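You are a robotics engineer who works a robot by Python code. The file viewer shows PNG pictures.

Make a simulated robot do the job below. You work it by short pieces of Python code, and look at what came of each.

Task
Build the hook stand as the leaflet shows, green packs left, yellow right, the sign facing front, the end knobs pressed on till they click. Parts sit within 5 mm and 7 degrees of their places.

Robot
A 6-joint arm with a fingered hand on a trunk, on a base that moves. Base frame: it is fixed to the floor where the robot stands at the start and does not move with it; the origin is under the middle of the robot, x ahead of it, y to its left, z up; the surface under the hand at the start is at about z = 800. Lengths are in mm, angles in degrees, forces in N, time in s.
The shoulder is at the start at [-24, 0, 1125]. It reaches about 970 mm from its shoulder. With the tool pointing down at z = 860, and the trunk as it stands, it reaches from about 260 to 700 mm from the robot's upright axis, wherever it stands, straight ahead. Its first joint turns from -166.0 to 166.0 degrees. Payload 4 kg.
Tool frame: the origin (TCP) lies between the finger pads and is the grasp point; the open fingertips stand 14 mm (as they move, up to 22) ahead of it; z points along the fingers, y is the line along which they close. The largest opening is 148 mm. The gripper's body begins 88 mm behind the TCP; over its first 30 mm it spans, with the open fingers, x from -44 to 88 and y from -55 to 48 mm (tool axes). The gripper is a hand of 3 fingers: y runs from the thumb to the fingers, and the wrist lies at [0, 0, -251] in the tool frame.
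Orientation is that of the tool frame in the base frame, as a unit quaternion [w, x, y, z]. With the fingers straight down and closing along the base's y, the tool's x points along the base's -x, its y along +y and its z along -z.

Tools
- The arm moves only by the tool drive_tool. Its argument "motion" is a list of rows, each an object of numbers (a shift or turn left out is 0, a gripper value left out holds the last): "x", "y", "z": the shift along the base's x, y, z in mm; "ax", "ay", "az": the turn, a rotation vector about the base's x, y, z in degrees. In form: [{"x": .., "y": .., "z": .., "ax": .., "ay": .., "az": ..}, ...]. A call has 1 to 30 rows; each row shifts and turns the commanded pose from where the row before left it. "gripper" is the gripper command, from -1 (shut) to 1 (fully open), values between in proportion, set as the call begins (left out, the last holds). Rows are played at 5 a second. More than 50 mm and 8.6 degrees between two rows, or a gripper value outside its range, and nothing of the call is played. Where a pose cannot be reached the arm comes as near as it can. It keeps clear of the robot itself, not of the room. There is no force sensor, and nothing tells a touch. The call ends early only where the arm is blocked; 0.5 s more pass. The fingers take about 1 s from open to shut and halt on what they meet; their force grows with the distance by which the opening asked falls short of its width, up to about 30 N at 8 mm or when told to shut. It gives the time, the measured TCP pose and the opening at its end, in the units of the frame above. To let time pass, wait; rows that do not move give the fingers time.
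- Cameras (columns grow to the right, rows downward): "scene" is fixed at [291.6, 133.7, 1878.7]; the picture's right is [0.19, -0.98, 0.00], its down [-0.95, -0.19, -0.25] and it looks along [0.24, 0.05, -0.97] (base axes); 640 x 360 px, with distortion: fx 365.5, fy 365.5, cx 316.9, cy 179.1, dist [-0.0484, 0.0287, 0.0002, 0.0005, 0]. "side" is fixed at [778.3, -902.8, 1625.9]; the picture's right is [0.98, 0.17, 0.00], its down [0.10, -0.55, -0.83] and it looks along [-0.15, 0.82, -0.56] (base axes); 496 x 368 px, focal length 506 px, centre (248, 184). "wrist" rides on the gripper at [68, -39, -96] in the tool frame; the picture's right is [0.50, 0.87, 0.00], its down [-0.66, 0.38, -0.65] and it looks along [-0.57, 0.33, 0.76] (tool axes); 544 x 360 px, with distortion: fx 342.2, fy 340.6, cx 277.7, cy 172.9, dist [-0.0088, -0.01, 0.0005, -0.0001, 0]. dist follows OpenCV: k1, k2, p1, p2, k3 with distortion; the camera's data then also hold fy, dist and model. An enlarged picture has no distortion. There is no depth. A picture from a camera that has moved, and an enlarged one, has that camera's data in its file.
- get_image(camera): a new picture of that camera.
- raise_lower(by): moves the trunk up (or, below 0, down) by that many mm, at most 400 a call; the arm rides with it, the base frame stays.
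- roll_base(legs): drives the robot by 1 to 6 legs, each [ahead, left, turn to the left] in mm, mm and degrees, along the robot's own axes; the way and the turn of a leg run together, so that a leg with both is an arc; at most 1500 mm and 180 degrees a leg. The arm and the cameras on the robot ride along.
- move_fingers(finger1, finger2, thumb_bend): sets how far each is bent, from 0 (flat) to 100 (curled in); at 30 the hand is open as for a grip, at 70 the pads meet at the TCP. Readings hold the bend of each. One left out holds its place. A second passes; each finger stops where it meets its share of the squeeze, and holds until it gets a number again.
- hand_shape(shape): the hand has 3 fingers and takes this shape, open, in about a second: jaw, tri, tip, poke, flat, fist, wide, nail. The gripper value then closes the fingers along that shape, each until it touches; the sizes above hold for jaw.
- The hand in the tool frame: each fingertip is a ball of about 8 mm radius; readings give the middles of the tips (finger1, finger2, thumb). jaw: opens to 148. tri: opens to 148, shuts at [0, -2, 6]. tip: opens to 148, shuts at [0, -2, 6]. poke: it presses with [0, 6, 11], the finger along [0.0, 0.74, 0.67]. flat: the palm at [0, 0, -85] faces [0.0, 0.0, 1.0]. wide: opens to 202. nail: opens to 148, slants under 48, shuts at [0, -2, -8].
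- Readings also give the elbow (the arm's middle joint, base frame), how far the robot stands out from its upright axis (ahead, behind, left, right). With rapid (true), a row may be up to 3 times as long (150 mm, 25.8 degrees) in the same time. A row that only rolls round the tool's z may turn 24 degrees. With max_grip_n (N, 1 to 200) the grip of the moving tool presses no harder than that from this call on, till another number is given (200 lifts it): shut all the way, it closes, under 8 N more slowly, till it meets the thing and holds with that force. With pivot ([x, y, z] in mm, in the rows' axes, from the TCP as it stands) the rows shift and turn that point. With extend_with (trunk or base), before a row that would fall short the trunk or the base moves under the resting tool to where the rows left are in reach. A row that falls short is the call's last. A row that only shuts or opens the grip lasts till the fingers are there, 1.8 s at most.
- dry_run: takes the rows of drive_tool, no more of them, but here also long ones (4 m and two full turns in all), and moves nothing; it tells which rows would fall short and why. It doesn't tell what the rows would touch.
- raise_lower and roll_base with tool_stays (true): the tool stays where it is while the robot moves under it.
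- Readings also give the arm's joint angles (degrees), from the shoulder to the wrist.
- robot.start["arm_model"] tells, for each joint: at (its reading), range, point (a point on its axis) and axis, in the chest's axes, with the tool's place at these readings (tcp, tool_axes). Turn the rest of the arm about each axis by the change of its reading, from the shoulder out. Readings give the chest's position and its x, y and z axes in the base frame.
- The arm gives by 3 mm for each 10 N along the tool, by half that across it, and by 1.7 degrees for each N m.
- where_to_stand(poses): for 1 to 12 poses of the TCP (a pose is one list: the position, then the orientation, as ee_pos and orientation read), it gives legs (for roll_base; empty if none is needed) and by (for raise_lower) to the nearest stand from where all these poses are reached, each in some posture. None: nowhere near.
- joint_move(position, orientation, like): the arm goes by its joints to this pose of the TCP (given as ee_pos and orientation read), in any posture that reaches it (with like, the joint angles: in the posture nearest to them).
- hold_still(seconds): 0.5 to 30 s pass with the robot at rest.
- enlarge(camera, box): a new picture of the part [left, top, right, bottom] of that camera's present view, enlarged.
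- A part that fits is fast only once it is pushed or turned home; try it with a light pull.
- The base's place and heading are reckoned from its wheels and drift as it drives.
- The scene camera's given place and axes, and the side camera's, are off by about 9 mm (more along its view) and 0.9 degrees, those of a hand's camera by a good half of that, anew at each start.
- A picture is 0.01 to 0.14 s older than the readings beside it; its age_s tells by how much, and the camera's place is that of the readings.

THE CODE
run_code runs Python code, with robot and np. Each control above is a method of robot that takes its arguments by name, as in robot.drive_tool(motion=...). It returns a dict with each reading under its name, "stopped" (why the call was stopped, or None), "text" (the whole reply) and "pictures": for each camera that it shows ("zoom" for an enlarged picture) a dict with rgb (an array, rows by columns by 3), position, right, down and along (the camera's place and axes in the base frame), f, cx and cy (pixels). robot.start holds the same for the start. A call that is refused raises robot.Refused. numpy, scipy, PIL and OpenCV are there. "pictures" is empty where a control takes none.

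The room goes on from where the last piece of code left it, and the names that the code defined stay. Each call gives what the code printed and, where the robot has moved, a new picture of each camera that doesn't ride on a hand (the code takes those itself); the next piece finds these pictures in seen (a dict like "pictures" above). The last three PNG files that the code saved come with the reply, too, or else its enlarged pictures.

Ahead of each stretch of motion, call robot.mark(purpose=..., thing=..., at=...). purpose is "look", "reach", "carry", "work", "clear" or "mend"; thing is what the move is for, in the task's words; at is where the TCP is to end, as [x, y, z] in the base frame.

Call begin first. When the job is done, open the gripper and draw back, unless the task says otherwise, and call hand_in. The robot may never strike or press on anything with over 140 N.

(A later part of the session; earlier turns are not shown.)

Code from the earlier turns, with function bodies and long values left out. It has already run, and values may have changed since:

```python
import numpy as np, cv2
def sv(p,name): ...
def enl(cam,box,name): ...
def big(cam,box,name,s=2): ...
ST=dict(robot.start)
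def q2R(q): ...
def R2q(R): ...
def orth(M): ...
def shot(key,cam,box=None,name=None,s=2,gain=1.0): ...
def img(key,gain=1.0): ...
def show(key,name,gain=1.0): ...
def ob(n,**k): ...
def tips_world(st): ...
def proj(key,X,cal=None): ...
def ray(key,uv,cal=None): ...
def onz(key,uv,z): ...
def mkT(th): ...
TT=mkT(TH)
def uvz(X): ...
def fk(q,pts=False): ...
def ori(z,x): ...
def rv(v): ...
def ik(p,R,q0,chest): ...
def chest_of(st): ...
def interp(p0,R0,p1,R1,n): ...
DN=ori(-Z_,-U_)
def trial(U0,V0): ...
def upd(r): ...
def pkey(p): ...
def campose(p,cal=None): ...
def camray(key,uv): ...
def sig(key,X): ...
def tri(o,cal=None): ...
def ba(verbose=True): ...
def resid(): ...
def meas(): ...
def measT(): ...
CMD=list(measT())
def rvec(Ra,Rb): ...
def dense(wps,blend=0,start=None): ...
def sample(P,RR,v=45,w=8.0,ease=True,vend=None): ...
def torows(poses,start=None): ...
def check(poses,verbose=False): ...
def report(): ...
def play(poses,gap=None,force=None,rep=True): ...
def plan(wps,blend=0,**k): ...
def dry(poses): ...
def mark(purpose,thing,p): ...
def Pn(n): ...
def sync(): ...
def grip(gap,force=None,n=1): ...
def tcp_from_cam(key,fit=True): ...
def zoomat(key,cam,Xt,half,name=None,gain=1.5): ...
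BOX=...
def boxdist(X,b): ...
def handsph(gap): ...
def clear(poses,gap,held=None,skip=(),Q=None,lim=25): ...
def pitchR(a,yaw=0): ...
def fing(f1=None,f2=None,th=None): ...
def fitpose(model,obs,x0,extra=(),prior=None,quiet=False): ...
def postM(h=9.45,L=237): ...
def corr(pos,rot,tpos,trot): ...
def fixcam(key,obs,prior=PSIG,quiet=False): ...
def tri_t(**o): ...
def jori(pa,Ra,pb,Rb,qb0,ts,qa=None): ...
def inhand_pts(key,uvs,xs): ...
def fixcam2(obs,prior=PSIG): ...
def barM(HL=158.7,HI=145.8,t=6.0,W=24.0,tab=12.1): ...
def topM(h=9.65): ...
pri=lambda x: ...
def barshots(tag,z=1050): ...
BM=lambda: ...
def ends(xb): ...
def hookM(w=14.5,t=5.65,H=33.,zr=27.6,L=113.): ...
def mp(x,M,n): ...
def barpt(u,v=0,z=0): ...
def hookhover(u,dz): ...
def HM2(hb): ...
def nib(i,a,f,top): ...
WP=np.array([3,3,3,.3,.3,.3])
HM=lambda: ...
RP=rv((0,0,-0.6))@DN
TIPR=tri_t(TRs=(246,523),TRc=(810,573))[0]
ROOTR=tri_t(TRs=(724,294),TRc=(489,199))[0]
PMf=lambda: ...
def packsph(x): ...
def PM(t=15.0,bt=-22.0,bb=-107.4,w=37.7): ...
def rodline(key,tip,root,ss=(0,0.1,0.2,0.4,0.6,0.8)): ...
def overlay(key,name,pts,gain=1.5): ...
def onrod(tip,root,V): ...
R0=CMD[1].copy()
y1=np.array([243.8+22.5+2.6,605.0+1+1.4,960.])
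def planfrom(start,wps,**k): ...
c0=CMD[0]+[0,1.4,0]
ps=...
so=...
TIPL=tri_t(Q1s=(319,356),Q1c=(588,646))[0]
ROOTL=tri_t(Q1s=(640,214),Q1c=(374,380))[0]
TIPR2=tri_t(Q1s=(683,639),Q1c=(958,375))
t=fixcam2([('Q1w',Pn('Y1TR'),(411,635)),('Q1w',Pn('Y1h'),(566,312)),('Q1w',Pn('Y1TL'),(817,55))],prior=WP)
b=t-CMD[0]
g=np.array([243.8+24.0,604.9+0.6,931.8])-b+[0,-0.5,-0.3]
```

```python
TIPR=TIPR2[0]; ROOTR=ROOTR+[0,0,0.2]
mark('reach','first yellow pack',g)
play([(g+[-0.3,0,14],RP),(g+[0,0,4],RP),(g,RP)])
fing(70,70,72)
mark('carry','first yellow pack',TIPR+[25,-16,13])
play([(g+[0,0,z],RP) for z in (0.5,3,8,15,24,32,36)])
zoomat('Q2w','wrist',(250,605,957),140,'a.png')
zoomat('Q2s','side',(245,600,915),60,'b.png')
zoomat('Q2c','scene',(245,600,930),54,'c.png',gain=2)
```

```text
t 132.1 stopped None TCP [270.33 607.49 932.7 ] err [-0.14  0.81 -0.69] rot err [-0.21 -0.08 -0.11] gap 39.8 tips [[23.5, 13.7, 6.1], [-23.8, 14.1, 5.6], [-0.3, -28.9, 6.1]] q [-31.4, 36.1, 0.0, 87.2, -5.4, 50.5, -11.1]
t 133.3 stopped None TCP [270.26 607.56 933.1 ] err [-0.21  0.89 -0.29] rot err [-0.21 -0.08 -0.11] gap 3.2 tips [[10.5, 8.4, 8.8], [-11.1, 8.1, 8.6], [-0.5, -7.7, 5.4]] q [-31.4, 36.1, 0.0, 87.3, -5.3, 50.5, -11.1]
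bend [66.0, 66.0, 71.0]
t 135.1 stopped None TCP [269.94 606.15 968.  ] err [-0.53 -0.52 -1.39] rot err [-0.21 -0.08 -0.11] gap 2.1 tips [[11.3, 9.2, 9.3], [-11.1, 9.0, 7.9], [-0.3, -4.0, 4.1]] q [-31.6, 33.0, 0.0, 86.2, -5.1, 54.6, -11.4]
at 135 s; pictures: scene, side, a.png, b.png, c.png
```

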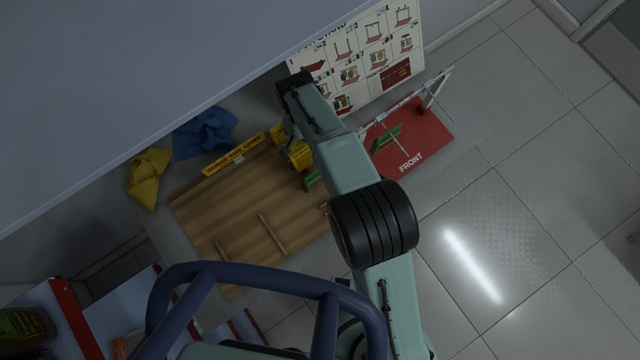

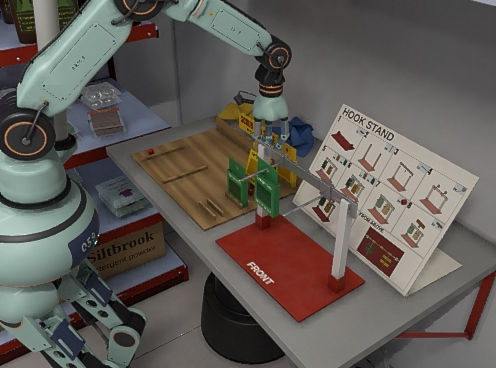

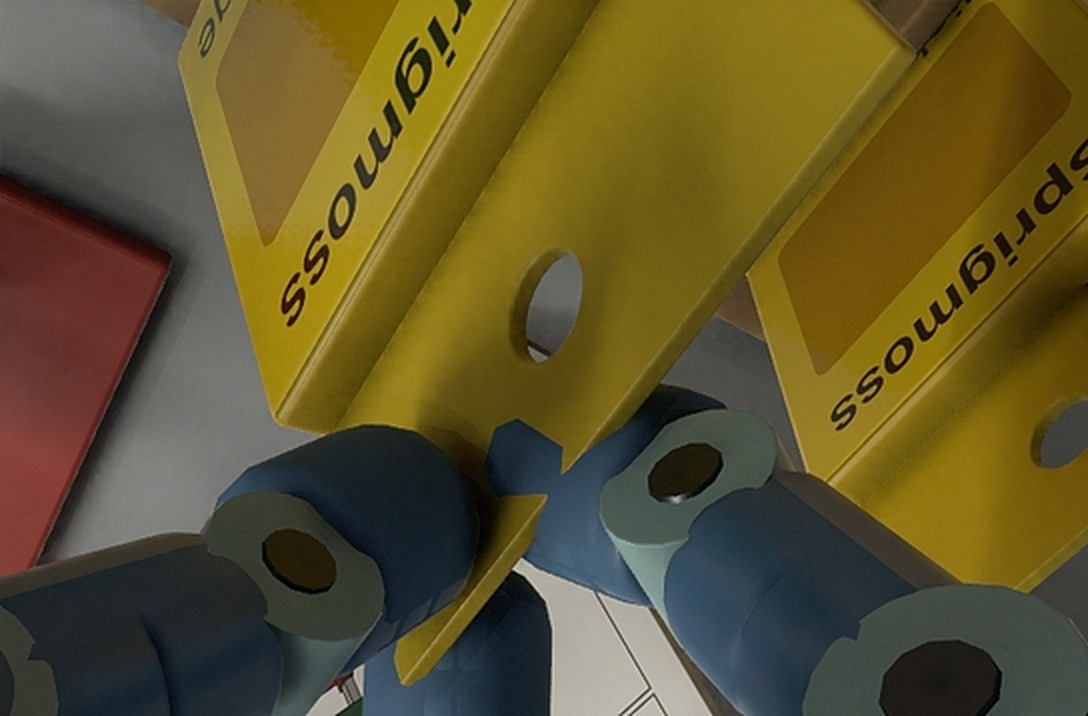

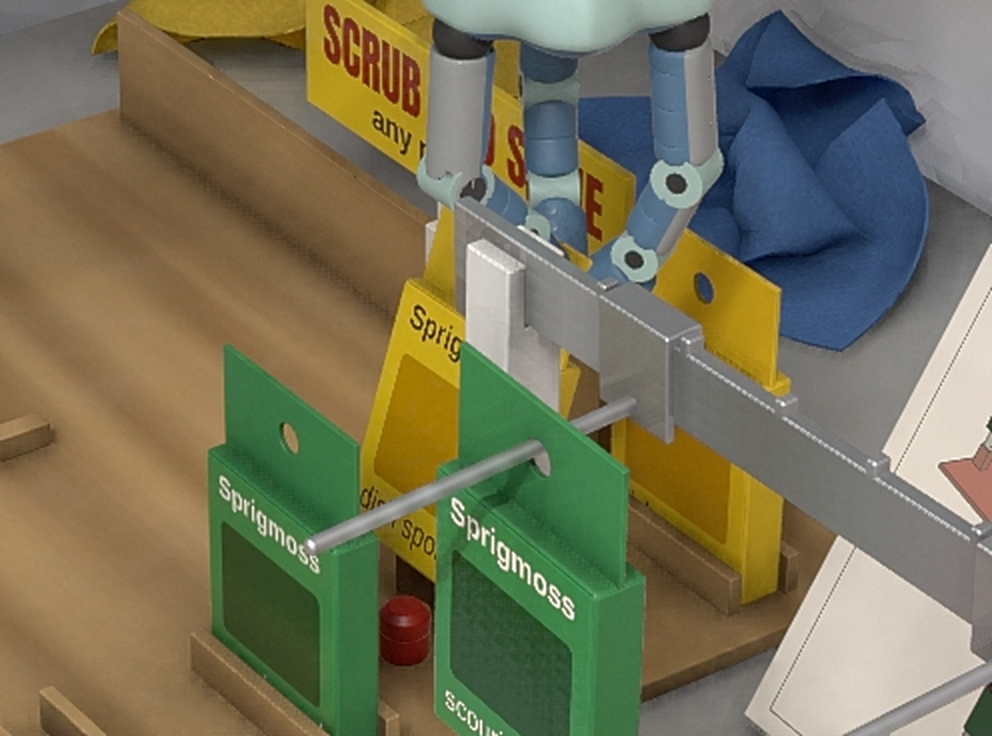

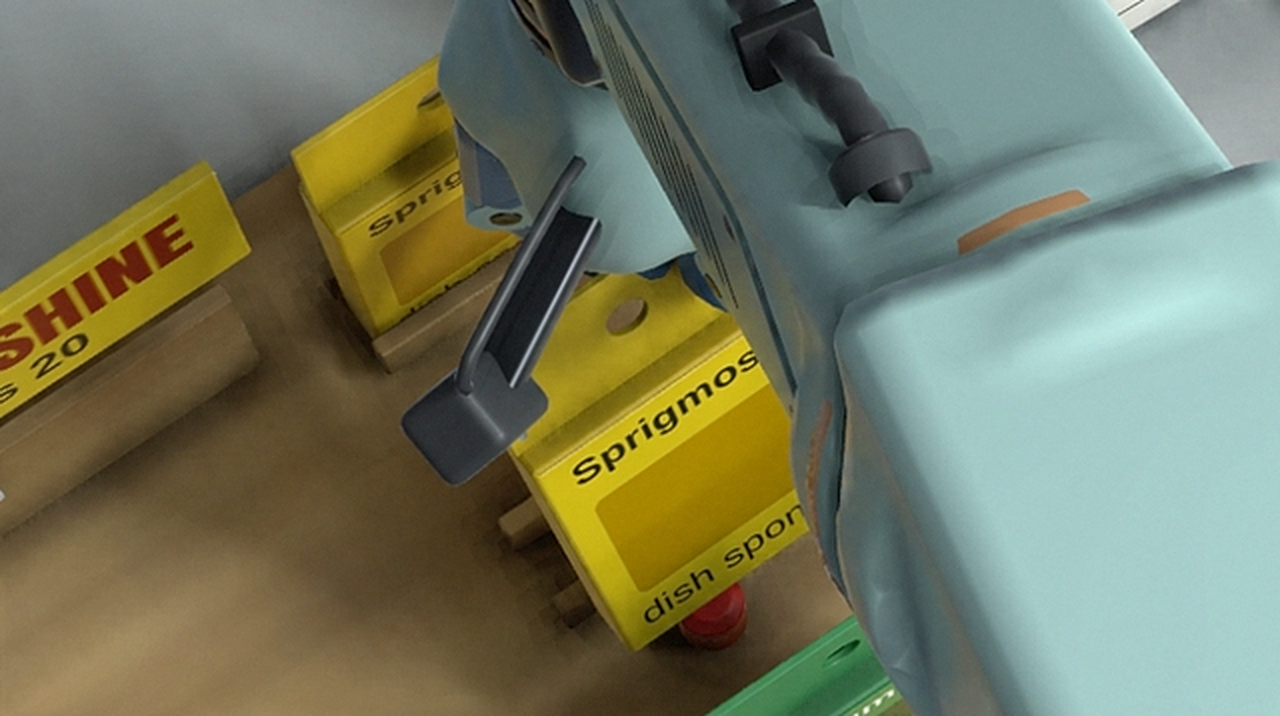

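```python
wo=[('TRf',(402,684)),('TLb',(918,55)),('hf',(546,305)),('ftr',(275,420)),('fbr',(178,62))]
so=[('Q2s','ftl',(408,280)),('Q2c','hf',(627,316)),('Q2c','ftl',(533,473)),('Q2c','fbl',(636,652))]
x=fitpose(PM,[('Q2w',n,uv) for n,uv in wo]+so,[243,605,955,-17,0,0])
p,R=tcp_from_cam('Q2w'); xw=fitpose(PM,[('Q2w',n,uv) for n,uv in wo],x); print('hole in tool',R.T@(xw[:3]-p), 'rel rot',rvec(R@DN.T,rv(xw[3:6])))
for i,tp in enumerate(ST['fingertips']): print('tip in pack',rv(xw[3:6]).T@(p+R@np.array(tp)-xw[:3]))
HELD=packsph(x)
BOX.pop('Y1',None); BOX['holdY1']=((200,590,808),(285,620,828))
ph,Rh=corr(x[:3],x[3:6],TIPR+[1,-12,1],(0.5,0,0.5)); print(ph,rvec(DN,Rh))
c0=CMD[0].copy()
ps=plan([(np.array([268,604,1070.]),None),(np.array([272,500,1070.]),Rh),(np.array([300,400,1060.]),Rh),(np.array([365,352,1042.]),Rh),(np.array([ph[0]-10,355,ph[2]]),Rh),(ph+[0,-8,0],Rh),(ph,Rh)],blend=26,v=42,w=6,vend=[0.45,0.2,0.07])
Q=check(ps); clear(ps,4,held=HELD,Q=Q); print(np.array([p for p,R in ps]).round(0)); dry(ps)
```

```text
pos [246.11 604.22 953.99] rot [-18.5   -1.25  -0.56] extra [] sd [0.12 0.1  0.22 0.12 0.11 0.17]
[('Q2w', 'TRf', [1.0, 1.0]), ('Q2w', 'TLb', [-4.0, 2.0]), ('Q2w', 'hf', [-0.0, -1.0]), ('Q2w', 'ftr', [-1.0, -0.0]), ('Q2w', 'fbr', [0.0, 1.0]), ('Q2s', 'ftl', [1.0, 0.0]), ('Q2c', 'hf', [-4.0, 3.0]), ('Q2c', 'ftl', [-4.0, -1.0]), ('Q2c', 'fbl', [-0.0, 1.0])]
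pos [246.27 604.24 953.79] rot [-18.57  -1.24  -0.44] extra [] sd [0.16 0.14 0.32 0.14 0.14 0.21]
[('Q2w', 'TRf', [1.0, 1.0]), ('Q2w', 'TLb', [-1.0, 1.0]), ('Q2w', 'hf', [1.0, -2.0]), ('Q2w', 'ftr', [-2.0, -1.0]), ('Q2w', 'fbr', [1.0, 0.0])]
hole in tool [23.8  -0.38 14.79] rel rot [-18.35  -0.93   0.3 ]
tip in pack [12.7   7.33  7.96]
tip in pack [35.12  6.64  8.75]
tip in pack [24.27 -6.87  8.49]
[ 610.23  384.06 1040.49] [18.98  1.43  0.47]
rows 19 ik err 0.0 end q [ 18.  26.   0.  86.  25.  56. -78.] max dq [ 7.  8.  0. 12.  7. 10. 11.] min|q6| 35.0
clearance (mm,row) {('held', 'G2'): (16, 4), ('hand', 'rodR'): (7, 18), ('held', 'rodR'): (6, 18)}
[[ 270.  606.  988.]
 [ 269.  605. 1028.]
 [ 268.  594. 1066.]
 [ 270.  563. 1070.]
 [ 271.  531. 1070.]
 [ 275.  493. 1069.]
 [ 285.  454. 1065.]
 [ 297.  415. 1061.]
 [ 321.  384. 1054.]
 [ 354.  361. 1045.]
 [ 393.  352. 1042.]
 [ 434.  353. 1042.]
 [ 475.  353. 1041.]
 [ 515.  354. 1041.]
 [ 556.  354. 1041.]
 [ 596.  361. 1041.]
 [ 608.  373. 1040.]
 [ 610.  381. 1040.]
 [ 610.  384. 1040.]]
every row is in reach
fingertips at the last pose, as now bent (base frame): [[706.0, -127.0, 1035.0], [721.0, -142.0, 1035.0], [704.0, -144.0, 1035.0]]
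at 135 s; pictures: scene, side
```

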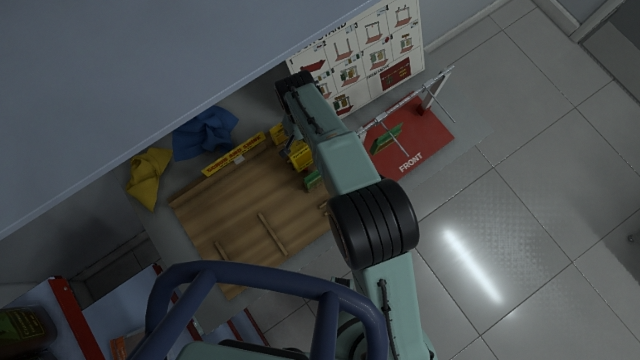

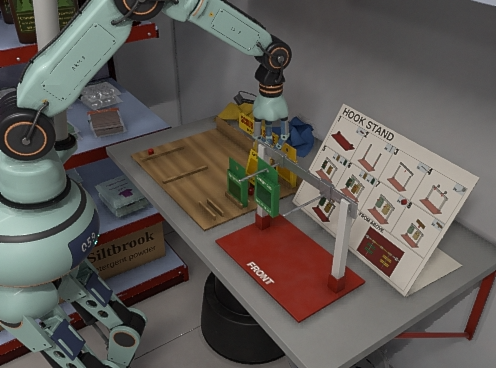

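```python
mark('carry','first yellow pack',ph); play(ps)
zoomat('Q3w','wrist',TIPR+[5,-8,0],140,'a.png')
zoomat('Q3s','side',TIPR+[0,-10,-35],66,'b.png')
zoomat('Q3c','scene',TIPR+[0,30,0],54,'c.png',gain=2)
```

```text
t 139.3 stopped None TCP [ 610.34  384.72 1040.1 ] err [ 0.11  0.66 -0.39] rot err [-0.17 -0.05 -0.33] gap 1.9 tips [[11.3, 9.2, 9.3], [-11.1, 9.0, 7.9], [0.0, -2.7, 3.0]] q [18.2, 26.5, 0.0, 85.8, 24.3, 55.8, -77.6]
at 139 s; pictures: scene, side, a.png, b.png, c.png
```

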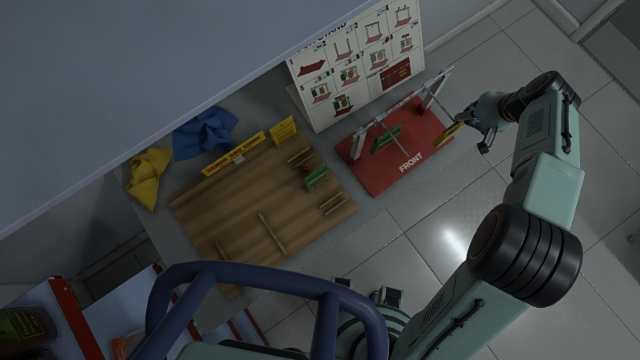

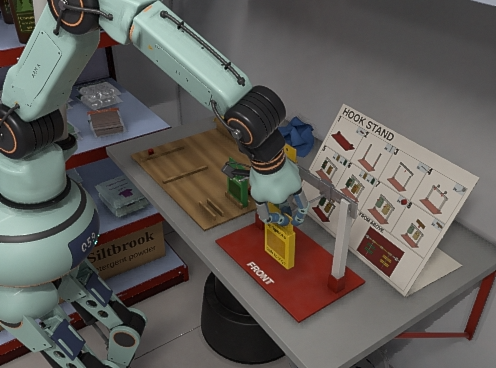

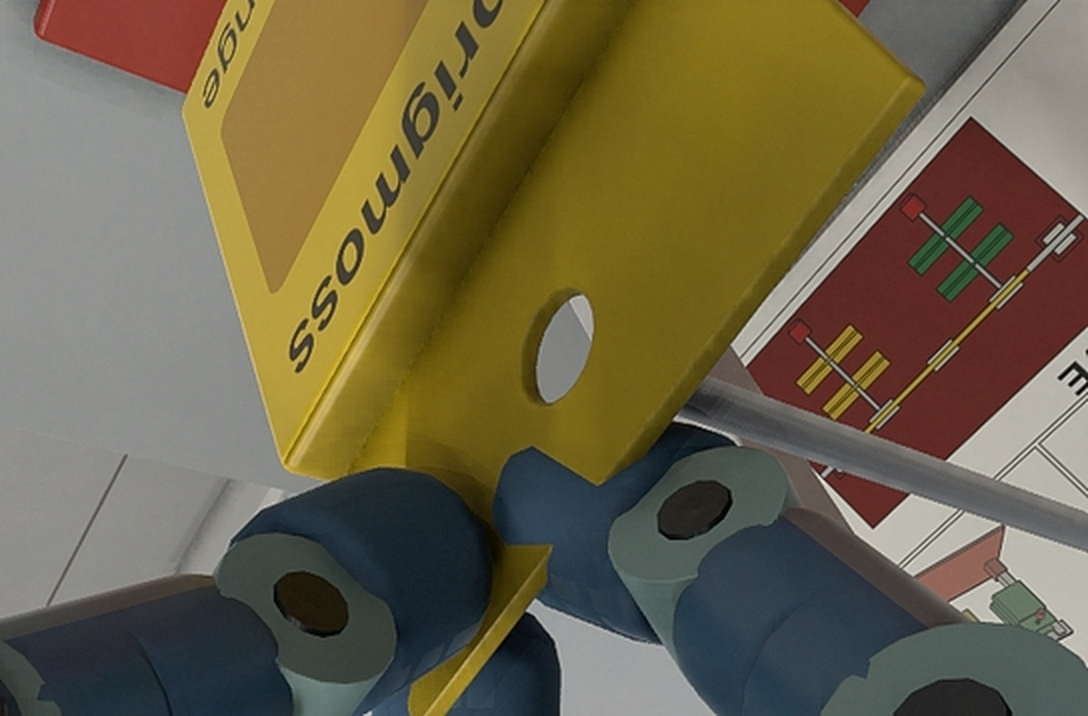

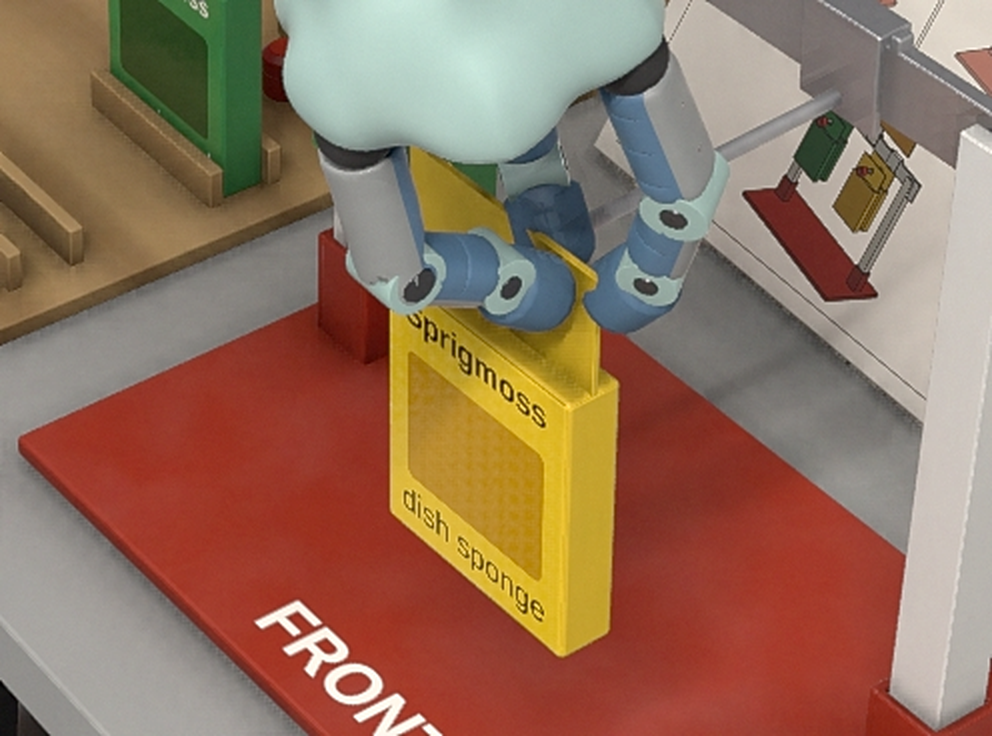

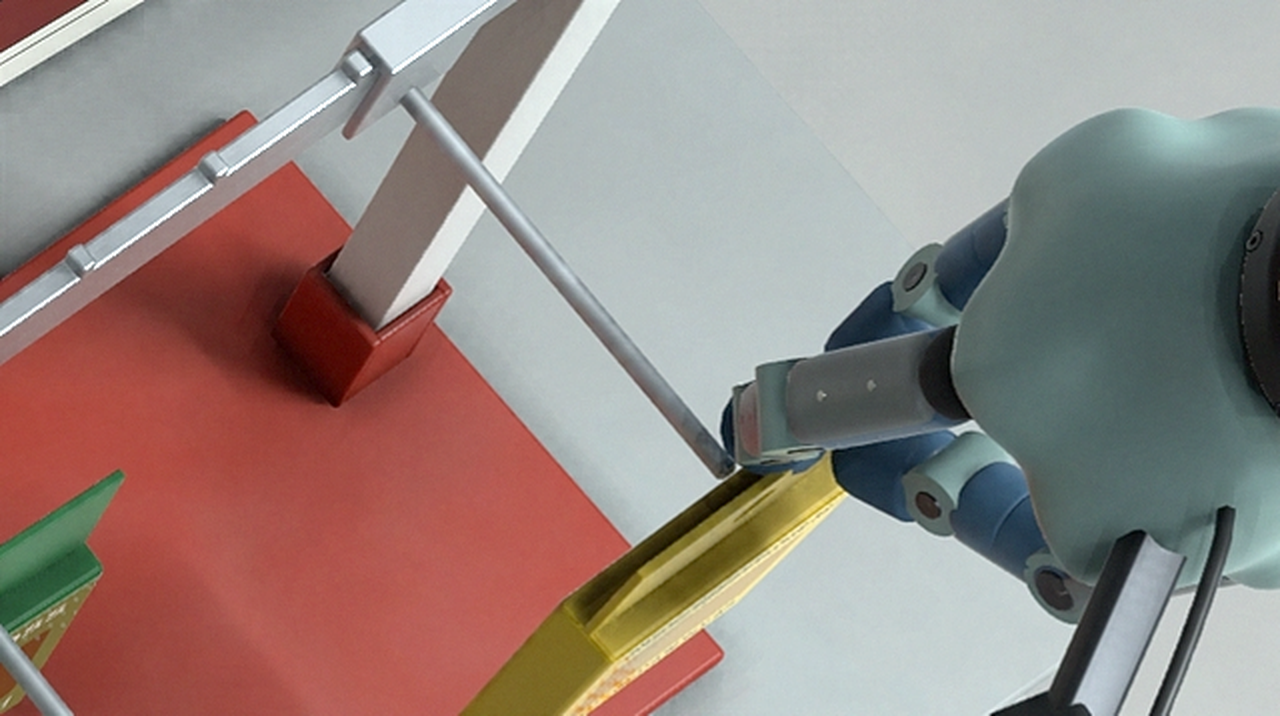

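```python
so=[('Q3s','TR',(596,277)),('Q3s','ftr',(570,404)),('Q3s','btr',(619,380)),('Q3s','fbl',(390,509)),('Q3s','fbr',(562,657)),('Q3s','bbr',(609,634)),
 ('Q3c','hf',(753,506)),('Q3c','TL',(637,573)),('Q3c','btl',(564,602)),('Q3c','ftl',(611,661))]
x=fitpose(PM,so,np.r_[TIPR+[0,-12,0],0,0,0])
wo=[('TLb',(925,85)),('hf',(557,346)),('ftr',(285,467)),('fbr',(183,117))]
p,R=tcp_from_cam('Q3w',False); xw=fitpose(PM,[('Q3w',n,uv) for n,uv in wo],x); print('hole in tool',R.T@(xw[:3]-p), 'rel rot',rvec(R@DN.T,rv(xw[3:6])))
for i,tp in enumerate(ST['fingertips']): print('tip in pack',rv(xw[3:6]).T@(p+R@np.array(tp)-xw[:3]))
t=fixcam2([('Q3w',mp(x,PM(),n),uv) for n,uv in wo],prior=WP)
print(TIPR,proj('Q3c',TT@TIPR))
overlay('Q3w','a.png',[TIPR+(ROOTR-TIPR)*s for s in np.linspace(-0.12,1,29)])
```

```text
pos [ 583.59  388.85 1026.62] rot [ 0.58 -1.53  0.58] extra [] sd [0.16 0.17 0.27 0.19 0.2  0.23]
[('Q3s', 'TR', [-1.0, 4.0]), ('Q3s', 'ftr', [-1.0, -1.0]), ('Q3s', 'btr', [3.0, -3.0]), ('Q3s', 'fbl', [-1.0, -1.0]), ('Q3s', 'fbr', [-2.0, 0.0]), ('Q3s', 'bbr', [2.0, 1.0]), ('Q3c', 'hf', [-2.0, 4.0]), ('Q3c', 'TL', [-2.0, -0.0]), ('Q3c', 'btl', [2.0, -5.0]), ('Q3c', 'ftl', [4.0, 1.0])]
pos [ 586.84  390.01 1025.97] rot [ 0.75 -1.35  0.26] extra [] sd [0.17 0.32 0.39 0.19 0.13 0.31]
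[('Q3w', 'TLb', [-1.0, -0.0]), ('Q3w', 'hf', [1.0, 0.0]), ('Q3w', 'ftr', [-1.0, 0.0]), ('Q3w', 'fbr', [0.0, -0.0])]
hole in tool [23.29  0.3  15.65] rel rot [-18.1   -2.71  -0.17]
tip in pack [12.36  6.51  8.25]
tip in pack [34.8   5.94  8.48]
tip in pack [23.79 -6.73 10.01]
camfix [ 0.98 -2.02 -2.65 -0.06 -0.01 -0.23] [[-0.9, 0.9], [1.3, 0.4], [-1.3, -0.5], [0.4, -0.2]]
TCP fit [ 607.3   383.85 1040.72] fit-CMD [-2.93 -0.21  0.22]
[ 584.54  397.74 1024.7 ] [724.78 468.08]
at 139 s; pictures: a.png
```

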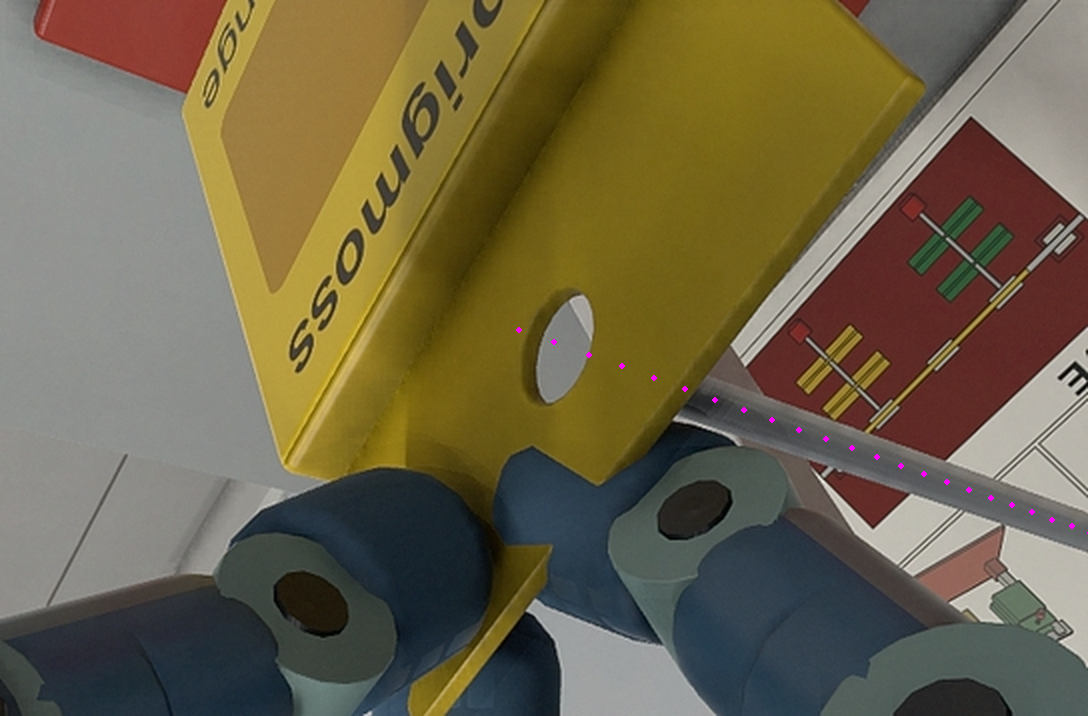

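```python
OFF=CMD[0]-x[:3]+[0.2,0,0.7]; Rh=CMD[1].copy()
ps=[(onrod(TIPR,ROOTR,V)+OFF,Rh) for V in (390.5,394,398,403,407)]
mark('carry','first yellow pack',onrod(TIPR,ROOTR,474.5)+OFF); play(ps)
zoomat('Q4w','wrist',TIPR+[5,8,0],130,'a.png')
```

```text
t 140.8 stopped None TCP [ 610.11  401.35 1039.3 ] err [-1.24 -0.87 -0.37] rot err [-0.17 -0.05 -0.33] gap 1.9 tips [[11.3, 9.2, 9.3], [-11.1, 9.0, 7.9], [0.0, -2.7, 3.0]] q [16.5, 27.8, 0.0, 83.8, 23.7, 55.9, -75.5]
at 141 s; pictures: scene, side, a.png
```

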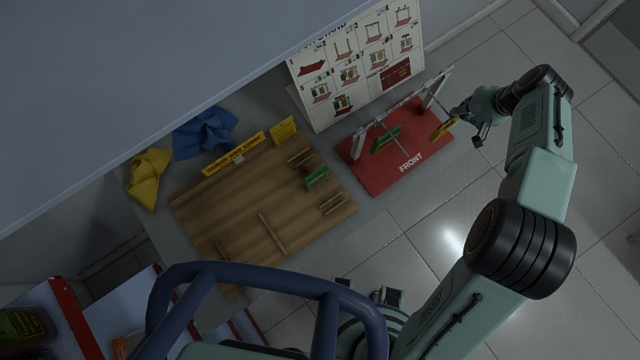

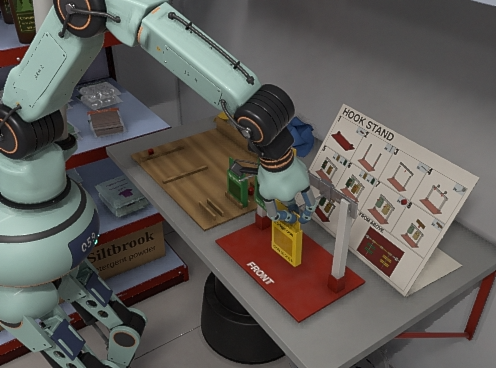

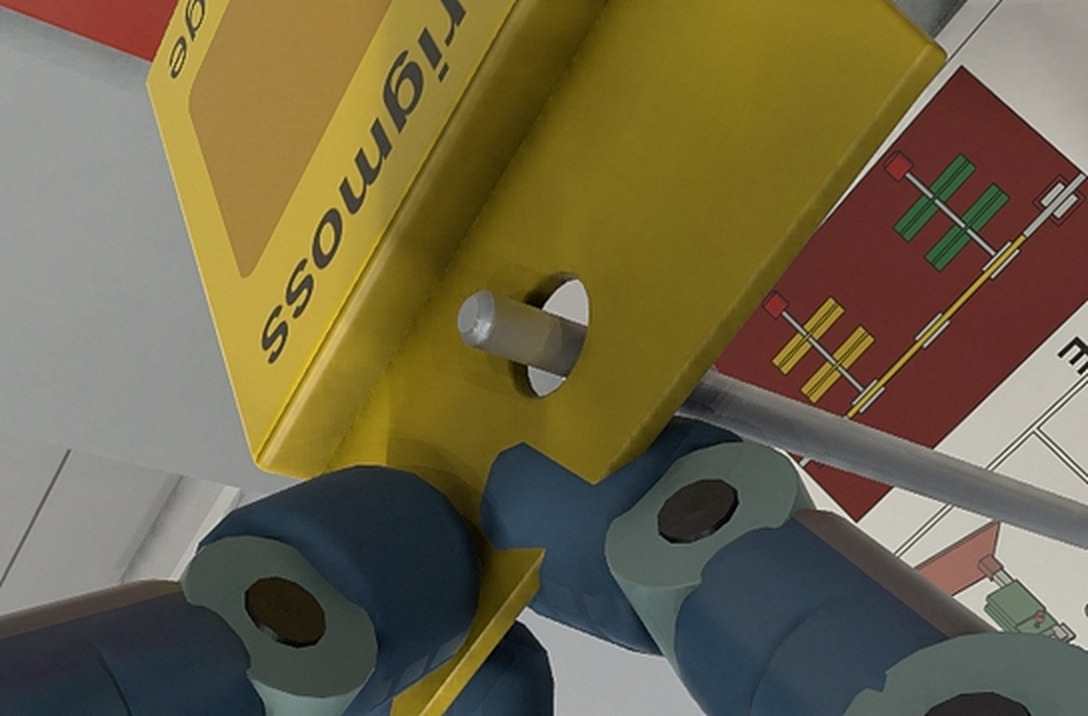

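```python
ps=[(onrod(TIPR,ROOTR,V)+OFF+[0.4,0,0],Rh) for V in (415,430,446,461,470,474)]+[(onrod(TIPR,ROOTR,474.6)+OFF+[0.4,0,-0.6],Rh)]
clear(ps,30,held=None,skip=('rodR',))
play(ps)
zoomat('Q5w','wrist',onrod(TIPR,ROOTR,475)+[5,0,0],150,'a.png')
zoomat('Q5s','side',onrod(TIPR,ROOTR,470)+[0,0,-30],66,'b.png')
zoomat('Q5c','scene',onrod(TIPR,ROOTR,470),54,'c.png',gain=2)
```

```text
clearance (mm,row) {('hand', 'postR'): (7, 6), ('hand', 'xbar'): (10, 6), ('hand', 'hookR'): (9, 6)}
t 142.4 stopped None TCP [ 611.1   470.64 1041.3 ] err [-0.48  0.82 -0.68] rot err [-0.17 -0.05 -0.33] gap 1.9 tips [[11.3, 9.2, 9.3], [-11.1, 9.0, 7.9], [0.0, -2.7, 3.0]] q [10.6, 32.9, 0.0, 73.8, 21.1, 58.2, -67.2]
at 142 s; pictures: scene, side, a.png, b.png, c.png
```

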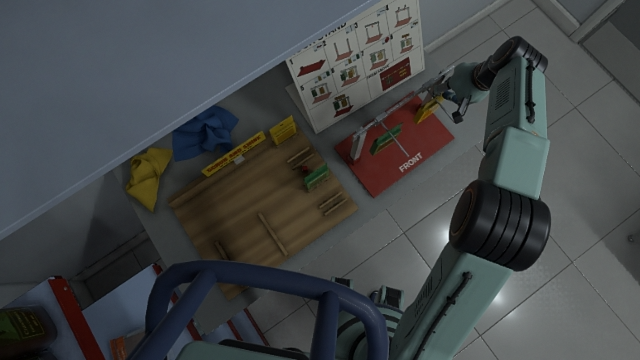

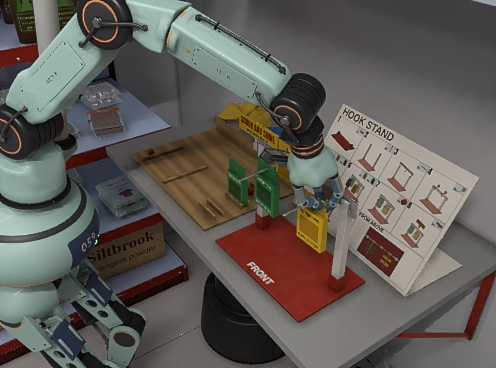

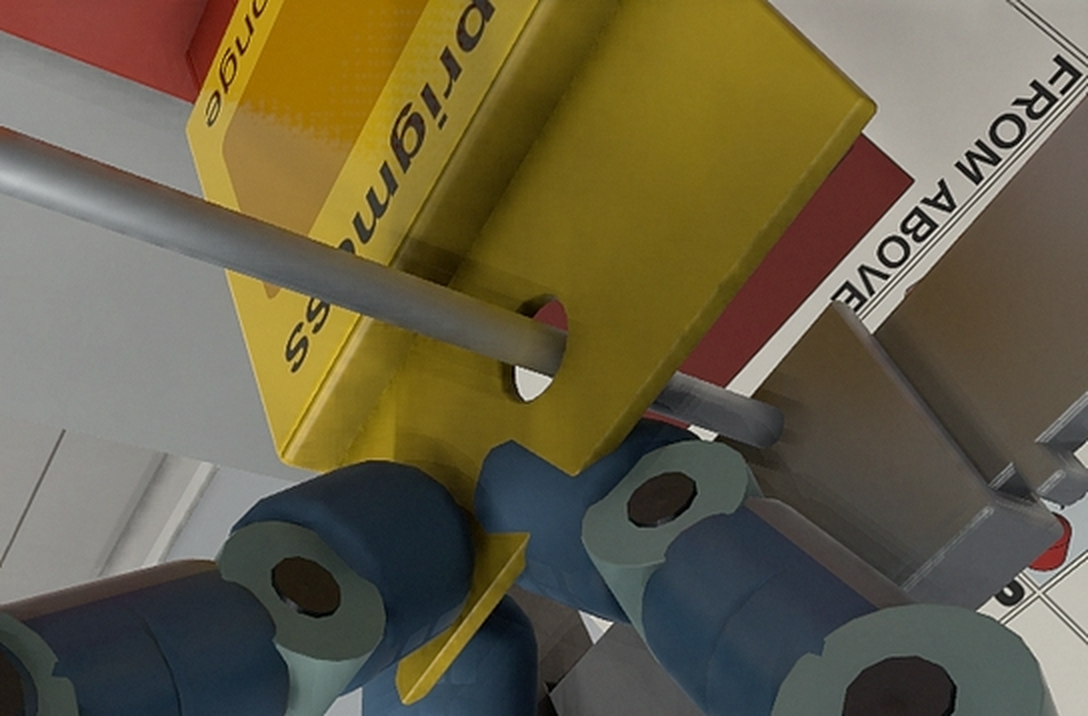

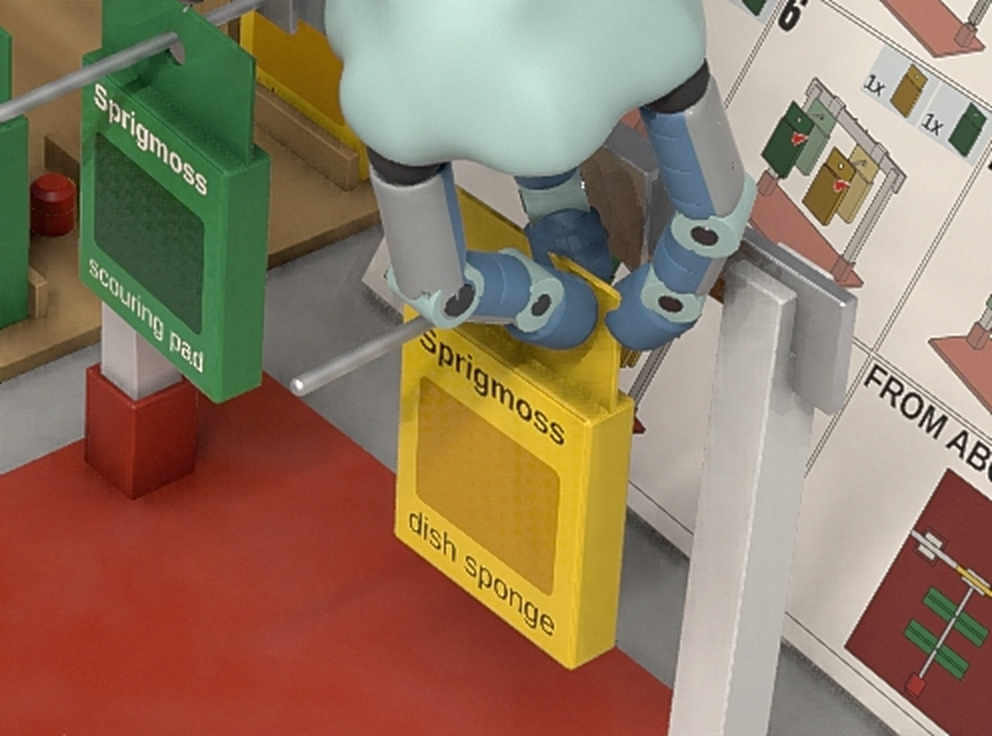

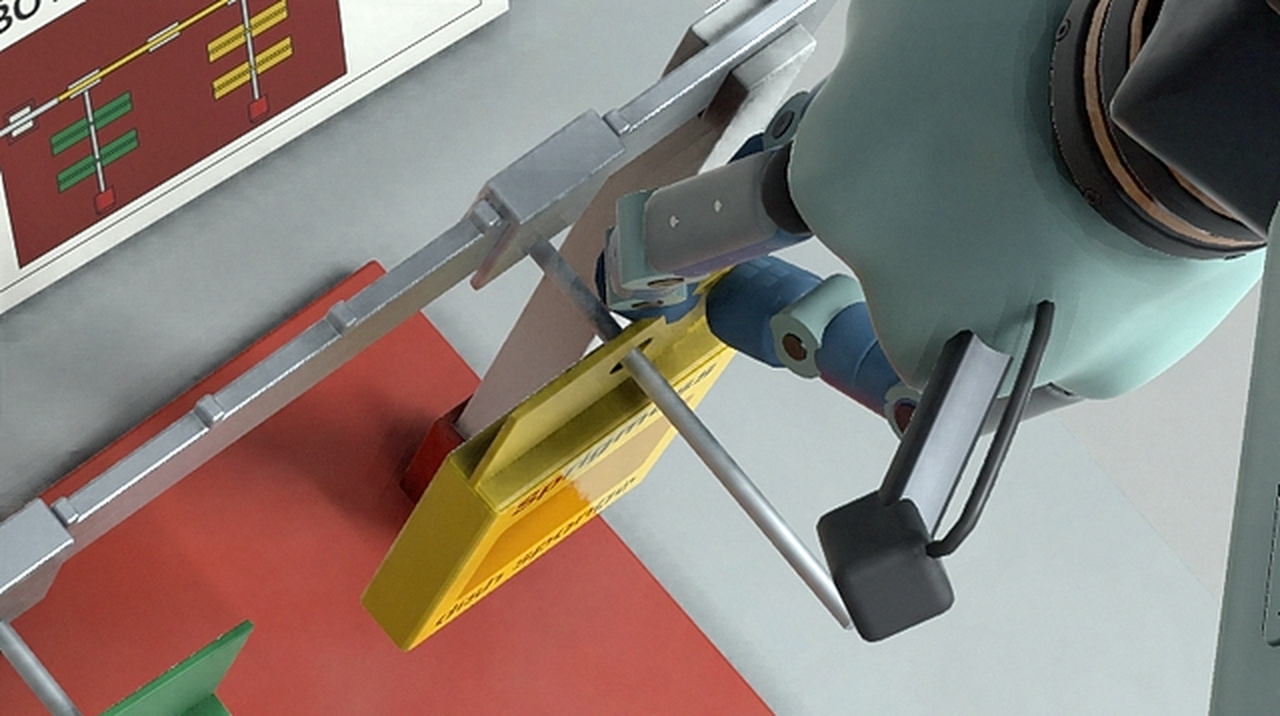

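```python
so=[('Q5s','TR',(618,294)),('Q5s','ftr',(588,423)),('Q5s','btr',(634,400)),('Q5s','fbl',(396,534)),('Q5s','fbr',(571,669)),('Q5s','bbr',(615,647)),
 ('Q5c','hf',(630,356)),('Q5c','TL',(507,417)),('Q5c','btl',(450,455)),('Q5c','ftl',(497,513)),('Q5c','fbl',(408,652))]
x=fitpose(PM,so,np.r_[onrod(TIPR,ROOTR,473),0,0,0])
print('root px',proj('Q5c',TT@ROOTR),'tip px',proj('Q5s',TT@TIPR))
BOX['Y1']=((546,464,915),(623,482,1044))
c0=CMD[0].copy(); R0=CMD[1].copy()
g2=np.array([243.2+24.3+2.7,520.1+0.6+1.3,960.])
ps=[(c0+[0,0.5,12],R0),(c0+[0,-0.5,36],R0)]+planfrom((c0+[0,-0.5,36],R0),[(c0+[-25,-3,52],R0),(np.array([320,480,1090.]),RP),(g2+[0,-5,60],RP),(g2,RP)],blend=25,vend=[0.55,0.25,0.08])
Q=check(ps); clear(ps,40,Q=Q); print(np.array([p for p,R in ps]).round(0))
```

```text
pos [ 584.89  473.5  1027.57] rot [ 0.52 -1.89  0.29] extra [] sd [0.17 0.19 0.22 0.16 0.16 0.25]
[('Q5s', 'TR', [-1.0, 2.0]), ('Q5s', 'ftr', [-1.0, 2.0]), ('Q5s', 'btr', [3.0, -1.0]), ('Q5s', 'fbl', [0.0, -1.0]), ('Q5s', 'fbr', [-2.0, -1.0]), ('Q5s', 'bbr', [2.0, -2.0]), ('Q5c', 'hf', [-2.0, 3.0]), ('Q5c', 'TL', [-4.0, 1.0]), ('Q5c', 'btl', [2.0, -7.0]), ('Q5c', 'ftl', [6.0, 0.0]), ('Q5c', 'fbl', [1.0, 2.0])]
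root px [536.02 241.69] tip px [297.19 385.39]
rows 15 ik err 0.0 end q [-29.  23.   0. 106.  -5.  44. -14.] max dq [6. 5. 0. 7. 4. 5. 8.] min|q6| 44.0
clearance (mm,row) {('hand', 'postR'): (6, 0), ('hand', 'xbar'): (10, 0), ('hand', 'hookR'): (9, 0), ('hand', 'rodR'): (12, 0), ('hand', 'Y1'): (1, 0), ('hand', 'hookL'): (24, 6), ('hand', 'G2'): (14, 14)}
[[ 612.  470. 1054.]
 [ 612.  469. 1078.]
 [ 595.  468. 1088.]
 [ 553.  468. 1093.]
 [ 510.  471. 1093.]
 [ 467.  473. 1092.]
 [ 424.  475. 1092.]
 [ 381.  477. 1091.]
 [ 339.  479. 1090.]
 [ 305.  491. 1069.]
 [ 282.  508. 1037.]
 [ 270.  519.  998.]
 [ 270.  521.  974.]
 [ 270.  522.  963.]
 [ 270.  522.  960.]]
at 142 s; pictures: none, as the robot has not moved
```

```python
mark('clear','first yellow pack',c0+[0,0,36]); fing(62.5,62.5,60)
mark('reach','second green pack',g2); play(ps,gap=34)
zoomat('R1w','wrist',(250,520,920),140,'a.png')
zoomat('R1s','side',(510,450,1000),80,'b.png')
zoomat('R1c','scene',(505,460,1030),80,'c.png',gain=2)
for n in ('G2TL','G2TR','G2h'): print(n,proj('R1w',TT@Pn(n)))
```

```text
t 143.7 stopped None TCP [ 610.95  470.64 1041.3 ] err [-0.62  0.83 -0.68] rot err [-0.17 -0.05 -0.33] gap 28.1 tips [[19.0, 11.8, 6.7], [-19.7, 11.5, 5.6], [-0.4, -26.8, 6.6]] q [10.6, 32.9, 0.0, 73.9, 21.2, 58.2, -67.2]
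bend [62.0, 62.0, 60.0]
t 147.2 stopped None TCP [270.69 524.01 962.  ] err [0.49 2.01 2.  ] rot err [-0.17 -0.19 -0.11] gap 32.5 tips [[22.4, 13.3, 7.8], [-20.6, 12.7, 5.9], [-0.5, -25.3, 6.2]] q [-28.9, 23.5, 0.0, 104.7, -5.3, 45.3, -13.4]
G2TL [828.06 -36.11]
G2TR [408.49 582.59]
G2h [566.96 252.7 ]
at 147 s; pictures: scene, side, a.png, b.png, c.png
```

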